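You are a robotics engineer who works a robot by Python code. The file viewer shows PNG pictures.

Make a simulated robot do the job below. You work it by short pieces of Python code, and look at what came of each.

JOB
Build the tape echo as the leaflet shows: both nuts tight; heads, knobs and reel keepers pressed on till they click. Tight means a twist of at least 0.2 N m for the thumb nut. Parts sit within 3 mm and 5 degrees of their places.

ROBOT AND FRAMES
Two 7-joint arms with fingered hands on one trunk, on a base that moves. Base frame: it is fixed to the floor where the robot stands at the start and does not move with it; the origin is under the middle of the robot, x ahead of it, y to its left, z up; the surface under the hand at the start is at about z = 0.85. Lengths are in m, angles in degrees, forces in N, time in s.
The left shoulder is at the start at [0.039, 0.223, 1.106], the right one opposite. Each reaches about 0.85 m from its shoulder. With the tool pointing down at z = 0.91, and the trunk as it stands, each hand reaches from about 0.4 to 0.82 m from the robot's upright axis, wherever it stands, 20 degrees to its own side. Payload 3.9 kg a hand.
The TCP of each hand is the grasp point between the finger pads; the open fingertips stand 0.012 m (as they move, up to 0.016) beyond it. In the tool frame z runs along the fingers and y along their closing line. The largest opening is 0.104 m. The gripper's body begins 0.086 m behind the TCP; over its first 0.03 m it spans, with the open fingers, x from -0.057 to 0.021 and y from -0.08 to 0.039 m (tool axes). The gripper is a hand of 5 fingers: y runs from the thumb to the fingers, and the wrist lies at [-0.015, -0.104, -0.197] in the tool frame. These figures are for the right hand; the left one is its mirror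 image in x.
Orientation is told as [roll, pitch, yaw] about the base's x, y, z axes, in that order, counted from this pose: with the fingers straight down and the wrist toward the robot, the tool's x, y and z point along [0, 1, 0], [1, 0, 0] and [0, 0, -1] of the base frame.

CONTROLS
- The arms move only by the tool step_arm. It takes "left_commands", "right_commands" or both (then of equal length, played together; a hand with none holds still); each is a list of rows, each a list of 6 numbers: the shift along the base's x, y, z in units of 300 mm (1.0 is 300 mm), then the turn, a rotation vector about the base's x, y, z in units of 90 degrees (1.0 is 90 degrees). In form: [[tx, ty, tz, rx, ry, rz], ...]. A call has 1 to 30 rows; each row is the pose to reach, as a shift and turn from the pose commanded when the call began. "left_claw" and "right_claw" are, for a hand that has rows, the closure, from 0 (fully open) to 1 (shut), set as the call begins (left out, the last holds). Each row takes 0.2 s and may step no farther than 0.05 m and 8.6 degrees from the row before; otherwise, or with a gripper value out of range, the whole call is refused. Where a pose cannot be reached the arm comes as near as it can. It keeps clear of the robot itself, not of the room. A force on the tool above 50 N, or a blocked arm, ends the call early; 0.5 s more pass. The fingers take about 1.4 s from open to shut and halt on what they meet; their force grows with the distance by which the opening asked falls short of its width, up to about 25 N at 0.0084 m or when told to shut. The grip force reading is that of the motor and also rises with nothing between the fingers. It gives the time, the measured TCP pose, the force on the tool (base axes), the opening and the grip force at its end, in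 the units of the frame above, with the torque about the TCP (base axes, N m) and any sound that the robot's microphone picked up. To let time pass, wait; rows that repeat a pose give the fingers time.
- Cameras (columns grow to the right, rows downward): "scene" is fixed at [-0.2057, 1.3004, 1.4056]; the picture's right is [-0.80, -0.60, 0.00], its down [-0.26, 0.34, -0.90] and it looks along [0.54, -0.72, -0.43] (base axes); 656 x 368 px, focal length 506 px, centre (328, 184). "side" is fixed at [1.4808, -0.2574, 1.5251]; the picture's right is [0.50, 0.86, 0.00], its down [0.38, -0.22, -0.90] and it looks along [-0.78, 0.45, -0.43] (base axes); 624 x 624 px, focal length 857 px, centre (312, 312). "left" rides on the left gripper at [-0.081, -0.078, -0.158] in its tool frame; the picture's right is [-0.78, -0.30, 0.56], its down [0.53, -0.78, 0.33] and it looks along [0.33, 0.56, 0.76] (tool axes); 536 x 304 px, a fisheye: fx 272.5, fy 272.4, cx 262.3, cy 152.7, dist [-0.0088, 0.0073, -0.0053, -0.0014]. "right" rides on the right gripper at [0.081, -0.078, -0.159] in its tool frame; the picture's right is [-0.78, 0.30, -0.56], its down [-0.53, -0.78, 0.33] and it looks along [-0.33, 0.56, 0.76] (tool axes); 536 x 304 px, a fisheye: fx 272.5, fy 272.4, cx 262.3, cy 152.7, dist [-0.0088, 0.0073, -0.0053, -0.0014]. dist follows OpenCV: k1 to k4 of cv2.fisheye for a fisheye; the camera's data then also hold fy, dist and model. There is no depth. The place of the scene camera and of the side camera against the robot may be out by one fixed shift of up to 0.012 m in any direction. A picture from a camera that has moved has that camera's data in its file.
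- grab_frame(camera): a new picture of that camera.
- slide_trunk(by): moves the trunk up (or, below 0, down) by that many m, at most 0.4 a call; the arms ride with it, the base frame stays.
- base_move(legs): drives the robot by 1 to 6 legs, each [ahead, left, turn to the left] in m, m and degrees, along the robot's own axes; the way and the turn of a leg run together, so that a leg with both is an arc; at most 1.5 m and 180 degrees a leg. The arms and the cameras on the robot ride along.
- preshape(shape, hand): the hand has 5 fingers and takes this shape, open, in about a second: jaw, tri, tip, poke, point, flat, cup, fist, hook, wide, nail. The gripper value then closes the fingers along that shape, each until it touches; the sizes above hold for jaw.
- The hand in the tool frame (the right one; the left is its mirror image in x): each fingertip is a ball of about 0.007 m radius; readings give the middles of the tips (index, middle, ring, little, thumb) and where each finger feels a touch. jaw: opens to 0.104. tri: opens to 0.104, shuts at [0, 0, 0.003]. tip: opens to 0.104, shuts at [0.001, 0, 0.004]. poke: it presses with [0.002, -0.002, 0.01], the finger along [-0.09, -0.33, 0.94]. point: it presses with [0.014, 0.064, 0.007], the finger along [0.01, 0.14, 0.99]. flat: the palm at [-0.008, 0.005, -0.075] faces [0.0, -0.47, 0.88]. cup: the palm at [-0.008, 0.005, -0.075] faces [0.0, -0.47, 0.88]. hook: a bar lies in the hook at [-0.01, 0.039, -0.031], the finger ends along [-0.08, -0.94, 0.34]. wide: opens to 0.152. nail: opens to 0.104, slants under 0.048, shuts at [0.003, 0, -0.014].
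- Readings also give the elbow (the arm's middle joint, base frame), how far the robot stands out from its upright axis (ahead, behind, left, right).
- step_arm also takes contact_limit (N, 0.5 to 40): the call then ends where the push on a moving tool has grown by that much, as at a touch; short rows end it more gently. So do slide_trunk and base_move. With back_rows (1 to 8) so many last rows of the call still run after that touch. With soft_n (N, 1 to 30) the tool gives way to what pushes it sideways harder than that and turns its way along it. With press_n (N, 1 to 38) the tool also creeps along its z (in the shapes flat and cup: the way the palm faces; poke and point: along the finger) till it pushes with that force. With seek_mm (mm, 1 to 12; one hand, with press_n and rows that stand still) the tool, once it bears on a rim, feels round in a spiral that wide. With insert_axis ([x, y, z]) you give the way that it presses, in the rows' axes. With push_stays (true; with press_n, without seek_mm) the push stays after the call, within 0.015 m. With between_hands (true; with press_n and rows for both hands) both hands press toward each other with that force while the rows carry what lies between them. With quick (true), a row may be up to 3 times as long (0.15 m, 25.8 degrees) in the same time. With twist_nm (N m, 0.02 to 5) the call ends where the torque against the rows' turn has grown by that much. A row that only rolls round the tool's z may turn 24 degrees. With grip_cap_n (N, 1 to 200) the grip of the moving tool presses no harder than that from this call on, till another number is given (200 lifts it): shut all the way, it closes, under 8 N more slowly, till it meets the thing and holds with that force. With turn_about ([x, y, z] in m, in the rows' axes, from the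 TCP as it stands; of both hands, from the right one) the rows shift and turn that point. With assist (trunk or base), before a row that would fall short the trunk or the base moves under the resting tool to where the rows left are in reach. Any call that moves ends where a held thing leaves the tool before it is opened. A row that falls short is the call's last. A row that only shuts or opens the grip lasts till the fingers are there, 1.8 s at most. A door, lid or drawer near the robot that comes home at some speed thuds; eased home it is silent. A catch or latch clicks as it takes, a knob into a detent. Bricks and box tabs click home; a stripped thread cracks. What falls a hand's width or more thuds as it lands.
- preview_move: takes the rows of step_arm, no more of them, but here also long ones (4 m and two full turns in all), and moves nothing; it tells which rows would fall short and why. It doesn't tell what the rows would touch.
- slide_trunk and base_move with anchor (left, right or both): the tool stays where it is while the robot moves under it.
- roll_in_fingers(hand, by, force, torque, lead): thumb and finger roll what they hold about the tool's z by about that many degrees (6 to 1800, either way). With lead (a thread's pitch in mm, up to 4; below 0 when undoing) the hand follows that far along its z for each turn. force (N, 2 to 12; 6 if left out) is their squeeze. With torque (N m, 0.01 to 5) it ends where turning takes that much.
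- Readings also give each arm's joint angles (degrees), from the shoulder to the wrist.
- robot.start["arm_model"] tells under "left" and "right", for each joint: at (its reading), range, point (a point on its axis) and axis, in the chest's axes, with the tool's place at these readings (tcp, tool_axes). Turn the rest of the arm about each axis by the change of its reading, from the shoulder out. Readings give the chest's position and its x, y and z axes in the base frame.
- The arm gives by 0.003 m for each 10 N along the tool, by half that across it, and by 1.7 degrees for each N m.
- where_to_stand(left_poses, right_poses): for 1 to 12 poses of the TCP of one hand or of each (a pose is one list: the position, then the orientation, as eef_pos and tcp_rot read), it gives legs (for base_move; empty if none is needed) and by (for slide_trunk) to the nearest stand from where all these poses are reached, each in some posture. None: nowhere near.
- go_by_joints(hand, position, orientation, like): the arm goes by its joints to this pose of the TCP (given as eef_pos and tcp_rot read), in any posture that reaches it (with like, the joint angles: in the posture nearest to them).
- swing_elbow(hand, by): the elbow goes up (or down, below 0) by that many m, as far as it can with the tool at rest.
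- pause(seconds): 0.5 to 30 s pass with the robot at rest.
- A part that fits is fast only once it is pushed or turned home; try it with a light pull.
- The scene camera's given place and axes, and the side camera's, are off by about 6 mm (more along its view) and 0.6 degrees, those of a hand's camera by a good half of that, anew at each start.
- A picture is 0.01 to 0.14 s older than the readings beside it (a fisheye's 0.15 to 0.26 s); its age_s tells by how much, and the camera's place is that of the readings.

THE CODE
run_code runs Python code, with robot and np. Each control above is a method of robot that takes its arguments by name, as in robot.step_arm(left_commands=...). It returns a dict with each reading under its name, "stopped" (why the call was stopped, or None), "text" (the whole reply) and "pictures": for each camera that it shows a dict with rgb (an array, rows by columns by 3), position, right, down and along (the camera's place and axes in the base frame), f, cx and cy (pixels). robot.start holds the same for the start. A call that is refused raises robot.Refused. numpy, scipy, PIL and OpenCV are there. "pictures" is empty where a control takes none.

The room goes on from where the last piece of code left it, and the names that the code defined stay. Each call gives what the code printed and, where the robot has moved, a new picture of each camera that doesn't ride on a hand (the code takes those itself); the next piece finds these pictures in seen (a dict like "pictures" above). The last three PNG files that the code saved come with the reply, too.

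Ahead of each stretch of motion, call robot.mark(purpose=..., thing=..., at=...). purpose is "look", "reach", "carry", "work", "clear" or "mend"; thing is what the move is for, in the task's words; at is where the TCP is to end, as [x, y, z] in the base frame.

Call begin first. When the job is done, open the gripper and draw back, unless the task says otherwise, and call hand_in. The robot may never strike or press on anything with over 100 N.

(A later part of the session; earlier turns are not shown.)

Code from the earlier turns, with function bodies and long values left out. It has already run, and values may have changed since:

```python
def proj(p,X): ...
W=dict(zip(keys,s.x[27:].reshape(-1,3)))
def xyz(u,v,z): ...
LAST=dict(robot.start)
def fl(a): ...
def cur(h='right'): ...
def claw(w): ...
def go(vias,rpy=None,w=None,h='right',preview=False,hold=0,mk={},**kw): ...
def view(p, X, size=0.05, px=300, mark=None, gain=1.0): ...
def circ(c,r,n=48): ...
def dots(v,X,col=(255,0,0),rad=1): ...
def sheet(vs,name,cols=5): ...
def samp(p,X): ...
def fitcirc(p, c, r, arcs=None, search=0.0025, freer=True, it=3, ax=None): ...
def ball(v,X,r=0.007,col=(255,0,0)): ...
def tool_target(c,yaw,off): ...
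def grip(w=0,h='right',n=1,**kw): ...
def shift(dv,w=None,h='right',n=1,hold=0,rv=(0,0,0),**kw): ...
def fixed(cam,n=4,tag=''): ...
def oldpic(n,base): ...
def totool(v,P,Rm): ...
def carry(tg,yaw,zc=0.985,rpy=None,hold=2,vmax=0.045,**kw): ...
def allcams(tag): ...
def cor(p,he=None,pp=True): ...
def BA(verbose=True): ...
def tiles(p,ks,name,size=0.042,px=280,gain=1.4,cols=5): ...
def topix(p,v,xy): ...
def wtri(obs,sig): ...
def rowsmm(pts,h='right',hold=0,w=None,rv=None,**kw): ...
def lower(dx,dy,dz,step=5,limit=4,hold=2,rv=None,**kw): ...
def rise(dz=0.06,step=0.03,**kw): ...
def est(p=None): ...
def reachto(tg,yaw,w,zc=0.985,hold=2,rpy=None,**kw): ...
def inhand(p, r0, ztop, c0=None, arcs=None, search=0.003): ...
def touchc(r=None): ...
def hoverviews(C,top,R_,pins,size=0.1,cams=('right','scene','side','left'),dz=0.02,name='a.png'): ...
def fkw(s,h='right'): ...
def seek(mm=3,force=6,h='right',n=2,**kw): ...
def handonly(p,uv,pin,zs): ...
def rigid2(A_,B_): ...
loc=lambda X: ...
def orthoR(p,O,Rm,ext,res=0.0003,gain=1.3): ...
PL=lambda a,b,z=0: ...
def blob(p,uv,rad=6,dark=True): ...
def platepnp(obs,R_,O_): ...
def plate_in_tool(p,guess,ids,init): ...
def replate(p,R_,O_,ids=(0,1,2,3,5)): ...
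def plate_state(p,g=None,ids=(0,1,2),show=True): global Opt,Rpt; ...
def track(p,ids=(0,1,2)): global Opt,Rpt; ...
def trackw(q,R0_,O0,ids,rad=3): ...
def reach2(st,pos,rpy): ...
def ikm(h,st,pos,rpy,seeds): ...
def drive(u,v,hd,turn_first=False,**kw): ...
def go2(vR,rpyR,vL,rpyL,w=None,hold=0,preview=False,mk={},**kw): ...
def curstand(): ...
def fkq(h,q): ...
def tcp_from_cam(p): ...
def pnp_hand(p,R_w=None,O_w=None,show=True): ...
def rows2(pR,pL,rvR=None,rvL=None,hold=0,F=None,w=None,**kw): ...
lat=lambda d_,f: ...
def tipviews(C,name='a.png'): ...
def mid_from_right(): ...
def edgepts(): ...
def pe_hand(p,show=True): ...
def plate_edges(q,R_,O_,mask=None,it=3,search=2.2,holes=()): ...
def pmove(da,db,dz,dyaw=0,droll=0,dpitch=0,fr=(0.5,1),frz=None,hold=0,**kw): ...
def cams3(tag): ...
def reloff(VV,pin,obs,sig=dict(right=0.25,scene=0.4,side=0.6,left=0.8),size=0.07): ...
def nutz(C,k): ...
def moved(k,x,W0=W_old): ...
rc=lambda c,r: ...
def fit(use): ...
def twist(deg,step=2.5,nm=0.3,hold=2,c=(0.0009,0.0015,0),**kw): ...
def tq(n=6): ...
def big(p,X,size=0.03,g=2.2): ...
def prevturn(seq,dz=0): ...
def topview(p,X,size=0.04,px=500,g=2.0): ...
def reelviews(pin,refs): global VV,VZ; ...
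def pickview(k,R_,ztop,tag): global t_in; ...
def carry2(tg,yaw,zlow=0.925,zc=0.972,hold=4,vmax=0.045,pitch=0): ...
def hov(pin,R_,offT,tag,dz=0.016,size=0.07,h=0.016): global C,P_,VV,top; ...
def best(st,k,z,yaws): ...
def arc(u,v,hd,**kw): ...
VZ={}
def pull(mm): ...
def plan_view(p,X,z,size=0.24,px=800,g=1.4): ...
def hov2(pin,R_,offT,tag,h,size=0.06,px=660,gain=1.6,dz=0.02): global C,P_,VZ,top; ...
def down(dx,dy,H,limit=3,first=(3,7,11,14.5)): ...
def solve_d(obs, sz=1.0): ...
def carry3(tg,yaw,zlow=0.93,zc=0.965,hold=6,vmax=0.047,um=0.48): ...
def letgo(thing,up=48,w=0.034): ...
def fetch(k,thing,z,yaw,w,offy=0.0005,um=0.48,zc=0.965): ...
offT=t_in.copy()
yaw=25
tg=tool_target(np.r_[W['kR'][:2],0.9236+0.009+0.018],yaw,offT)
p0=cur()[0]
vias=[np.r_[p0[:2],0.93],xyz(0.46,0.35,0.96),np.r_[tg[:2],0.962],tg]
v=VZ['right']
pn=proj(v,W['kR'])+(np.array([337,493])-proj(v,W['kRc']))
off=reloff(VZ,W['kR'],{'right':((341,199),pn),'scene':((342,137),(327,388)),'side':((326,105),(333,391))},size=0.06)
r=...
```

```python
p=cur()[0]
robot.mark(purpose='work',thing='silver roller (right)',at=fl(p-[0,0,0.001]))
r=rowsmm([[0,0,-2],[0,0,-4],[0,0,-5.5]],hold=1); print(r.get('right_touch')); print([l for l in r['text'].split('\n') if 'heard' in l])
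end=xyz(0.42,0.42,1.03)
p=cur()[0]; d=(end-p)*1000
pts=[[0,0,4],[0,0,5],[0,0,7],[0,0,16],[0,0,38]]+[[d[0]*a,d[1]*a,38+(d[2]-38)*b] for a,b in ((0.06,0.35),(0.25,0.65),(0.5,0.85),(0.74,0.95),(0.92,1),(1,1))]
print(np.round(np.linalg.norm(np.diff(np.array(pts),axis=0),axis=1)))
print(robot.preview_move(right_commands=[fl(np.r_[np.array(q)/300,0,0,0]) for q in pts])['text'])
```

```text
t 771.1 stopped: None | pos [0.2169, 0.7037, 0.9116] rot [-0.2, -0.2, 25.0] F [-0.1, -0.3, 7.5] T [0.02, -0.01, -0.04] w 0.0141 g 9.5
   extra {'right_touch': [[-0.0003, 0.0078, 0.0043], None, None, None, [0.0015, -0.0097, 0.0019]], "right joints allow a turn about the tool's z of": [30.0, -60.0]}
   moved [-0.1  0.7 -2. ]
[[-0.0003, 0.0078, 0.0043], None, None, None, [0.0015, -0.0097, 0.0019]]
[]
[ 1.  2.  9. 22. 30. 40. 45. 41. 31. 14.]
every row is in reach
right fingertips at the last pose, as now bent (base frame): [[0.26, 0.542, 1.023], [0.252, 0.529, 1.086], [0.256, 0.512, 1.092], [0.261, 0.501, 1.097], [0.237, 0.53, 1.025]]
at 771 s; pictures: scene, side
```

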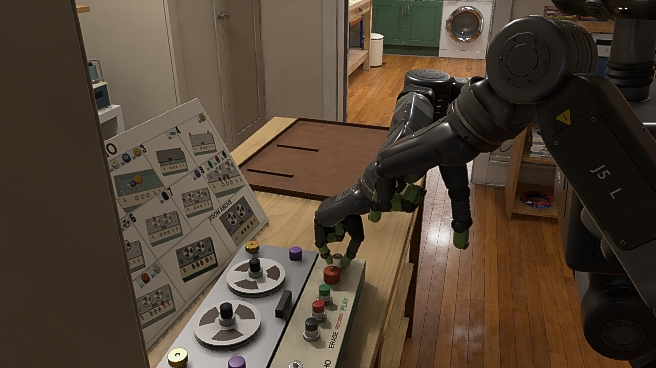

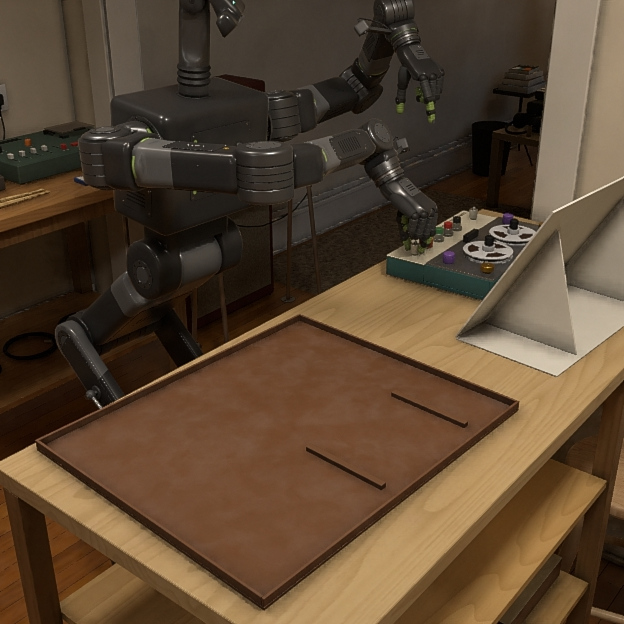

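```python
robot.mark(purpose='clear',thing='silver roller (right)',at=fl(end))
r=rowsmm(pts,w=0.104,hold=2); print(r.get('right_touch'))
ctr=np.array([0.24,0.86,0.9])
L=robot.grab_frame(camera='left')['pictures']['left']
C=cams3('final')
vs=[view(cor(C['scene']),ctr,0.42,900,gain=1.3),view(cor(C['side']),ctr,0.42,900,gain=1.4)]
sheet(vs,'a.png',2)
from PIL import Image
Image.fromarray(np.asarray(L['rgb']).astype(np.uint8)).resize((1608,912),Image.LANCZOS).save('b.png')
```

```text
t 773.9 stopped: None | pos [0.2495, 0.5352, 1.0255] rot [-0.3, 0.0, 25.1] F [0.7, 0.6, -0.1] T [-0.01, -0.03, -0.02] w 0.0992 g 0.0
   extra {'left_mean force': [0.32, -0.01, 0.19], 'right_mean force': [-0.17, -0.43, -0.23], "right joints allow a turn about the tool's z of": [310.0, -60.0]}
   moved [  32.6 -168.5  113.9]
None
at 774 s; pictures: scene, side, a.png, b.png
```

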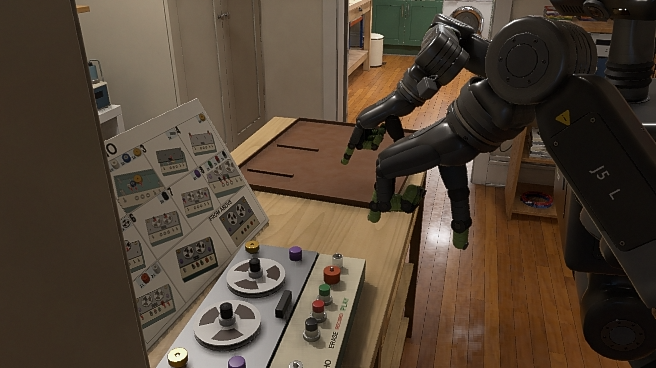

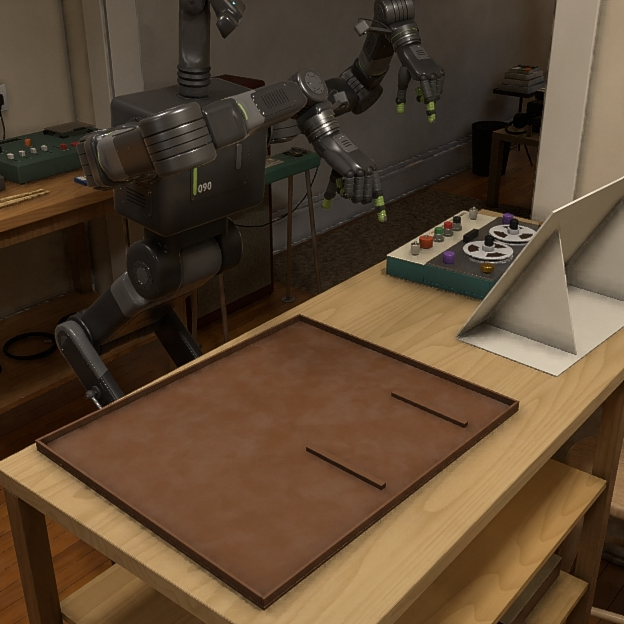

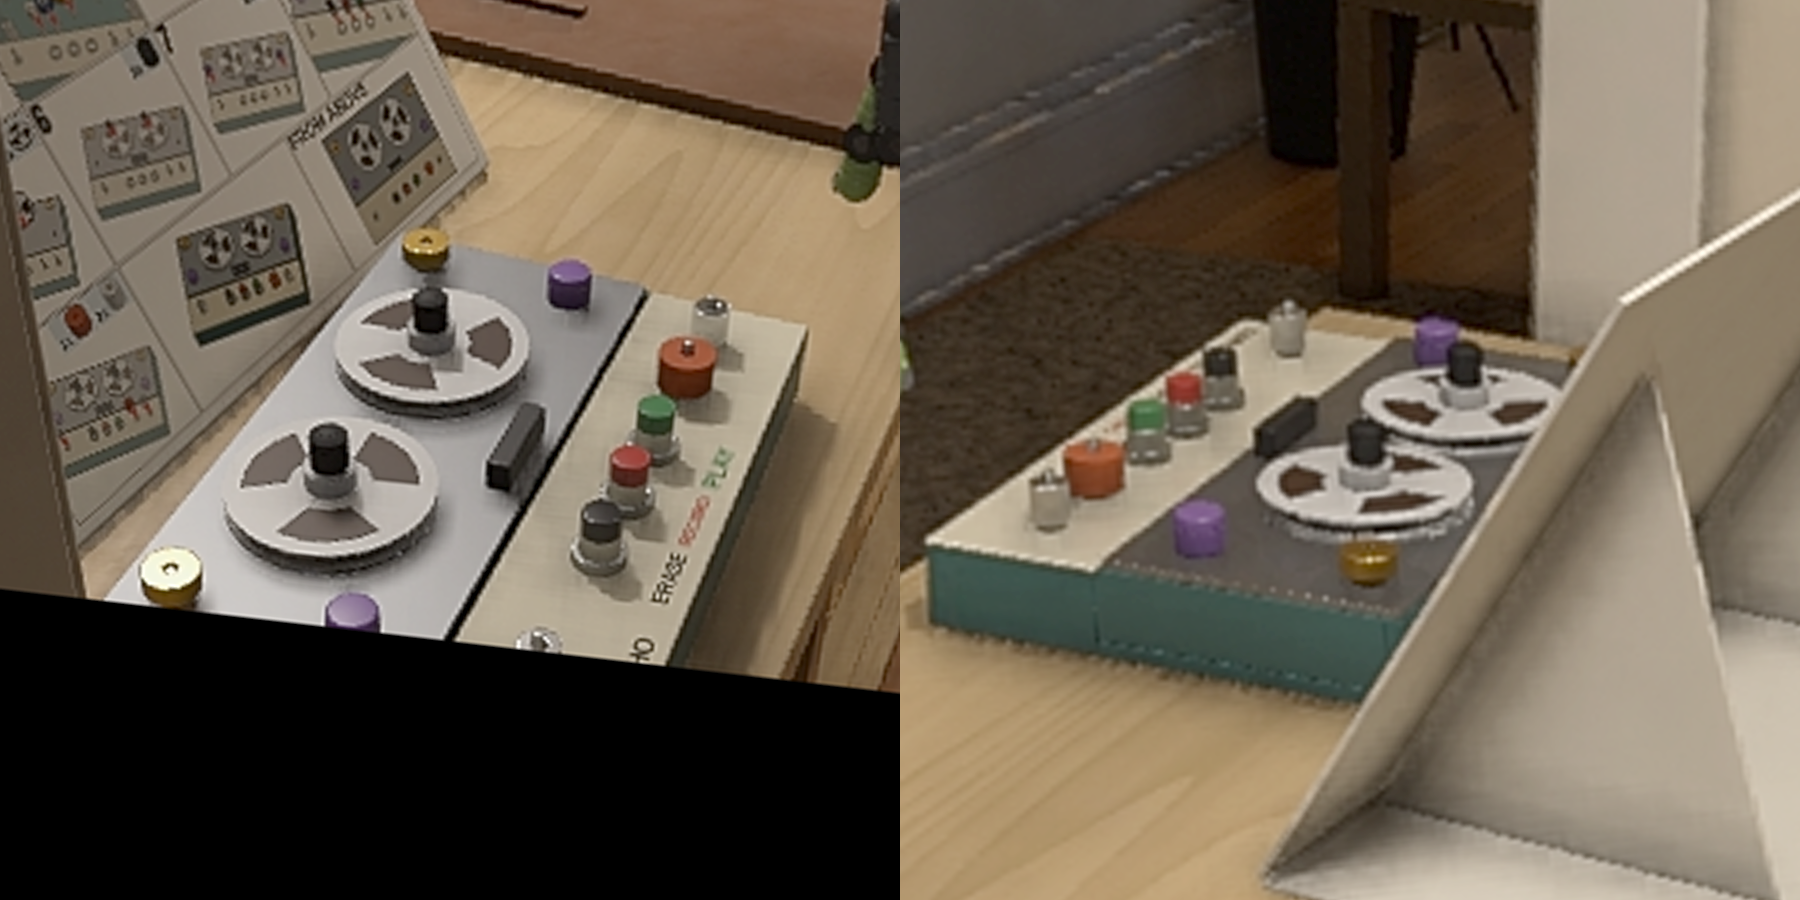

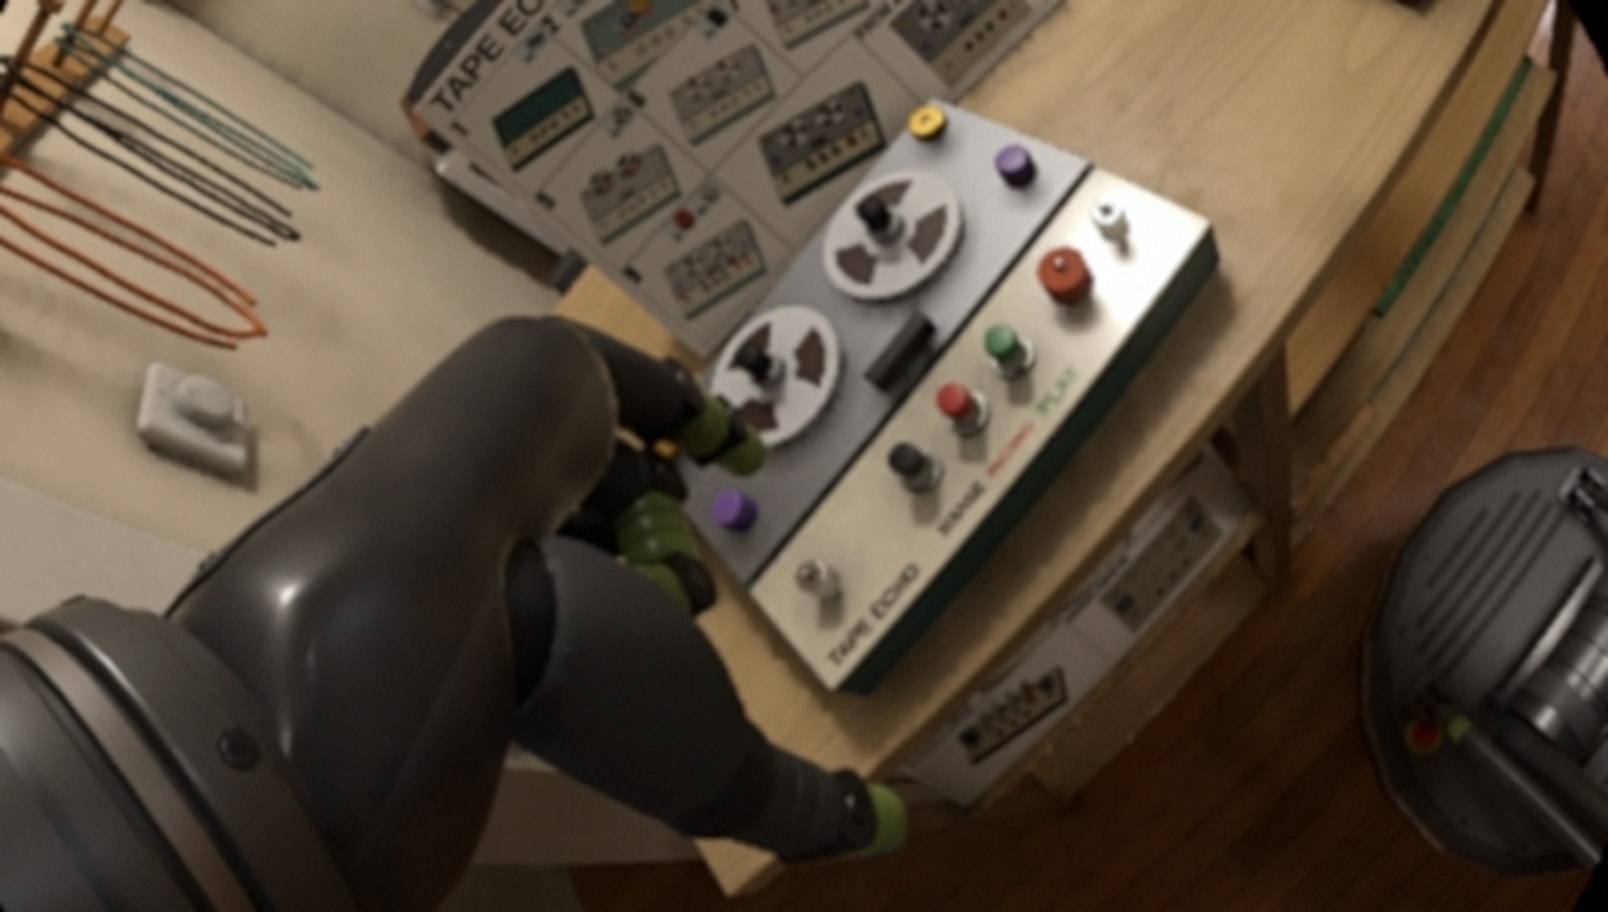

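```python
vs=[]
items=[('kRc',0.009,0.018),('kOc',0.013,0.0184),('kLc',0.009,0.018),('gRc',0.010,None),('kpR',0.007,0),('kpL',0.007,0)]
for c in ('side','scene'):
    for k,R_,h in items:
        P=np.array(W[k],float)
        if h is None: top_=np.array(W['gdR']); cen=top_-[0,0,0.01]
        elif h==0: top_=P; cen=P-[0,0,0.01]
        else: top_=P+[0,0,h]; cen=P+[0,0,0.01]
        v=view(cor(C[c]),cen,0.06,330,gain=1.5); dots(v,circ(top_,R_,20))
        if h: dots(v,circ(P,R_,20),(255,255,0))
        vs.append(v)
sheet(vs,'a.png',6)
print(LAST['left_grip_width'],LAST['right_grip_width'],LAST['left_eef_pos'],LAST['right_eef_pos'])
```

```text
0.0882 0.0992 [0.0069, 0.8443, 1.1163] [0.2495, 0.5352, 1.0255]
at 774 s; pictures: a.png
```

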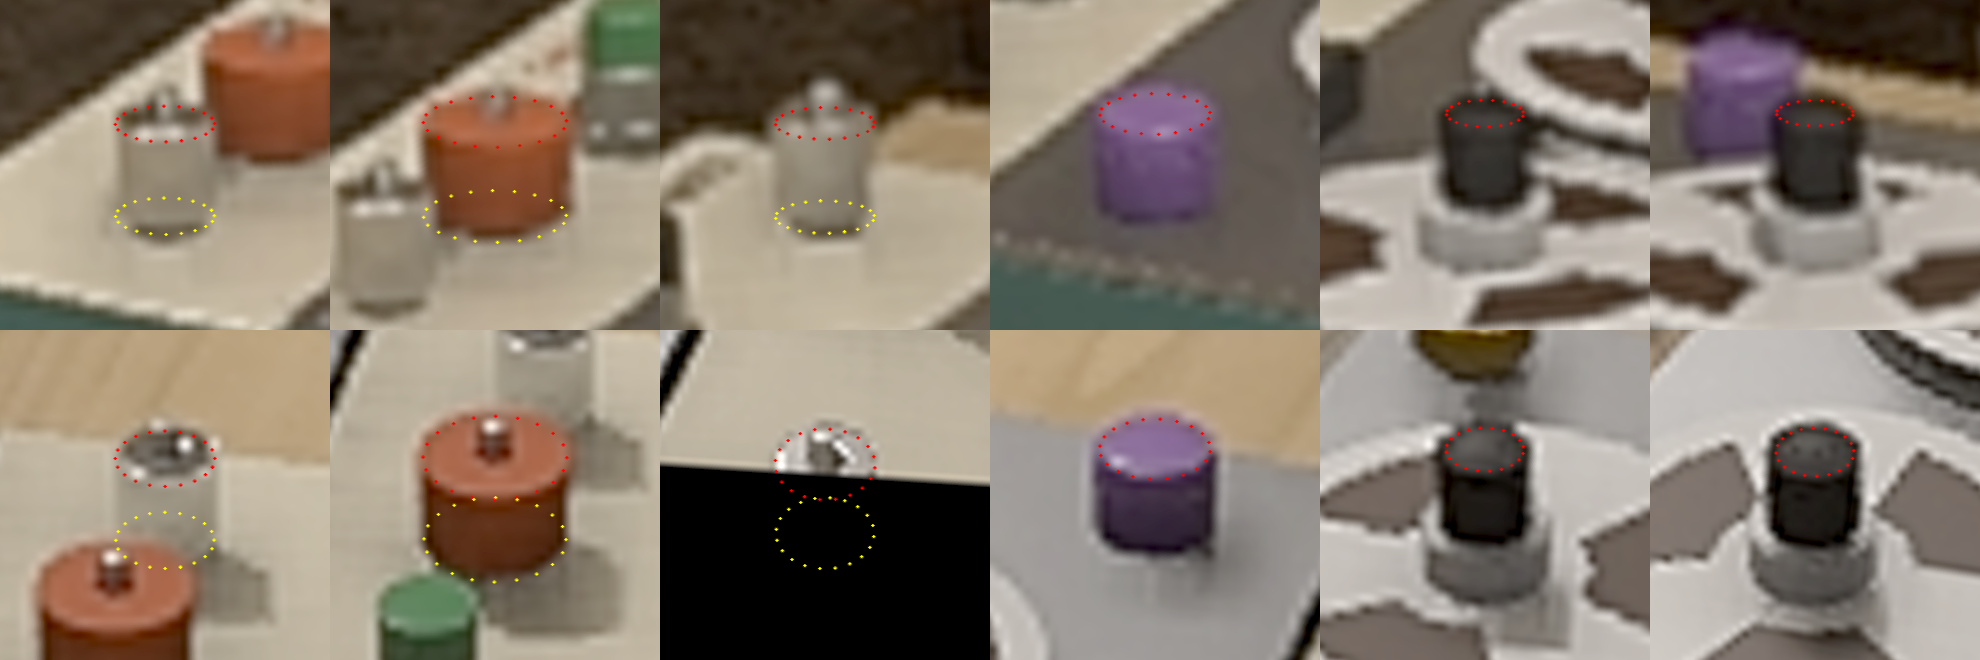

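Request:
hand_in()

```text
Handed in.
```

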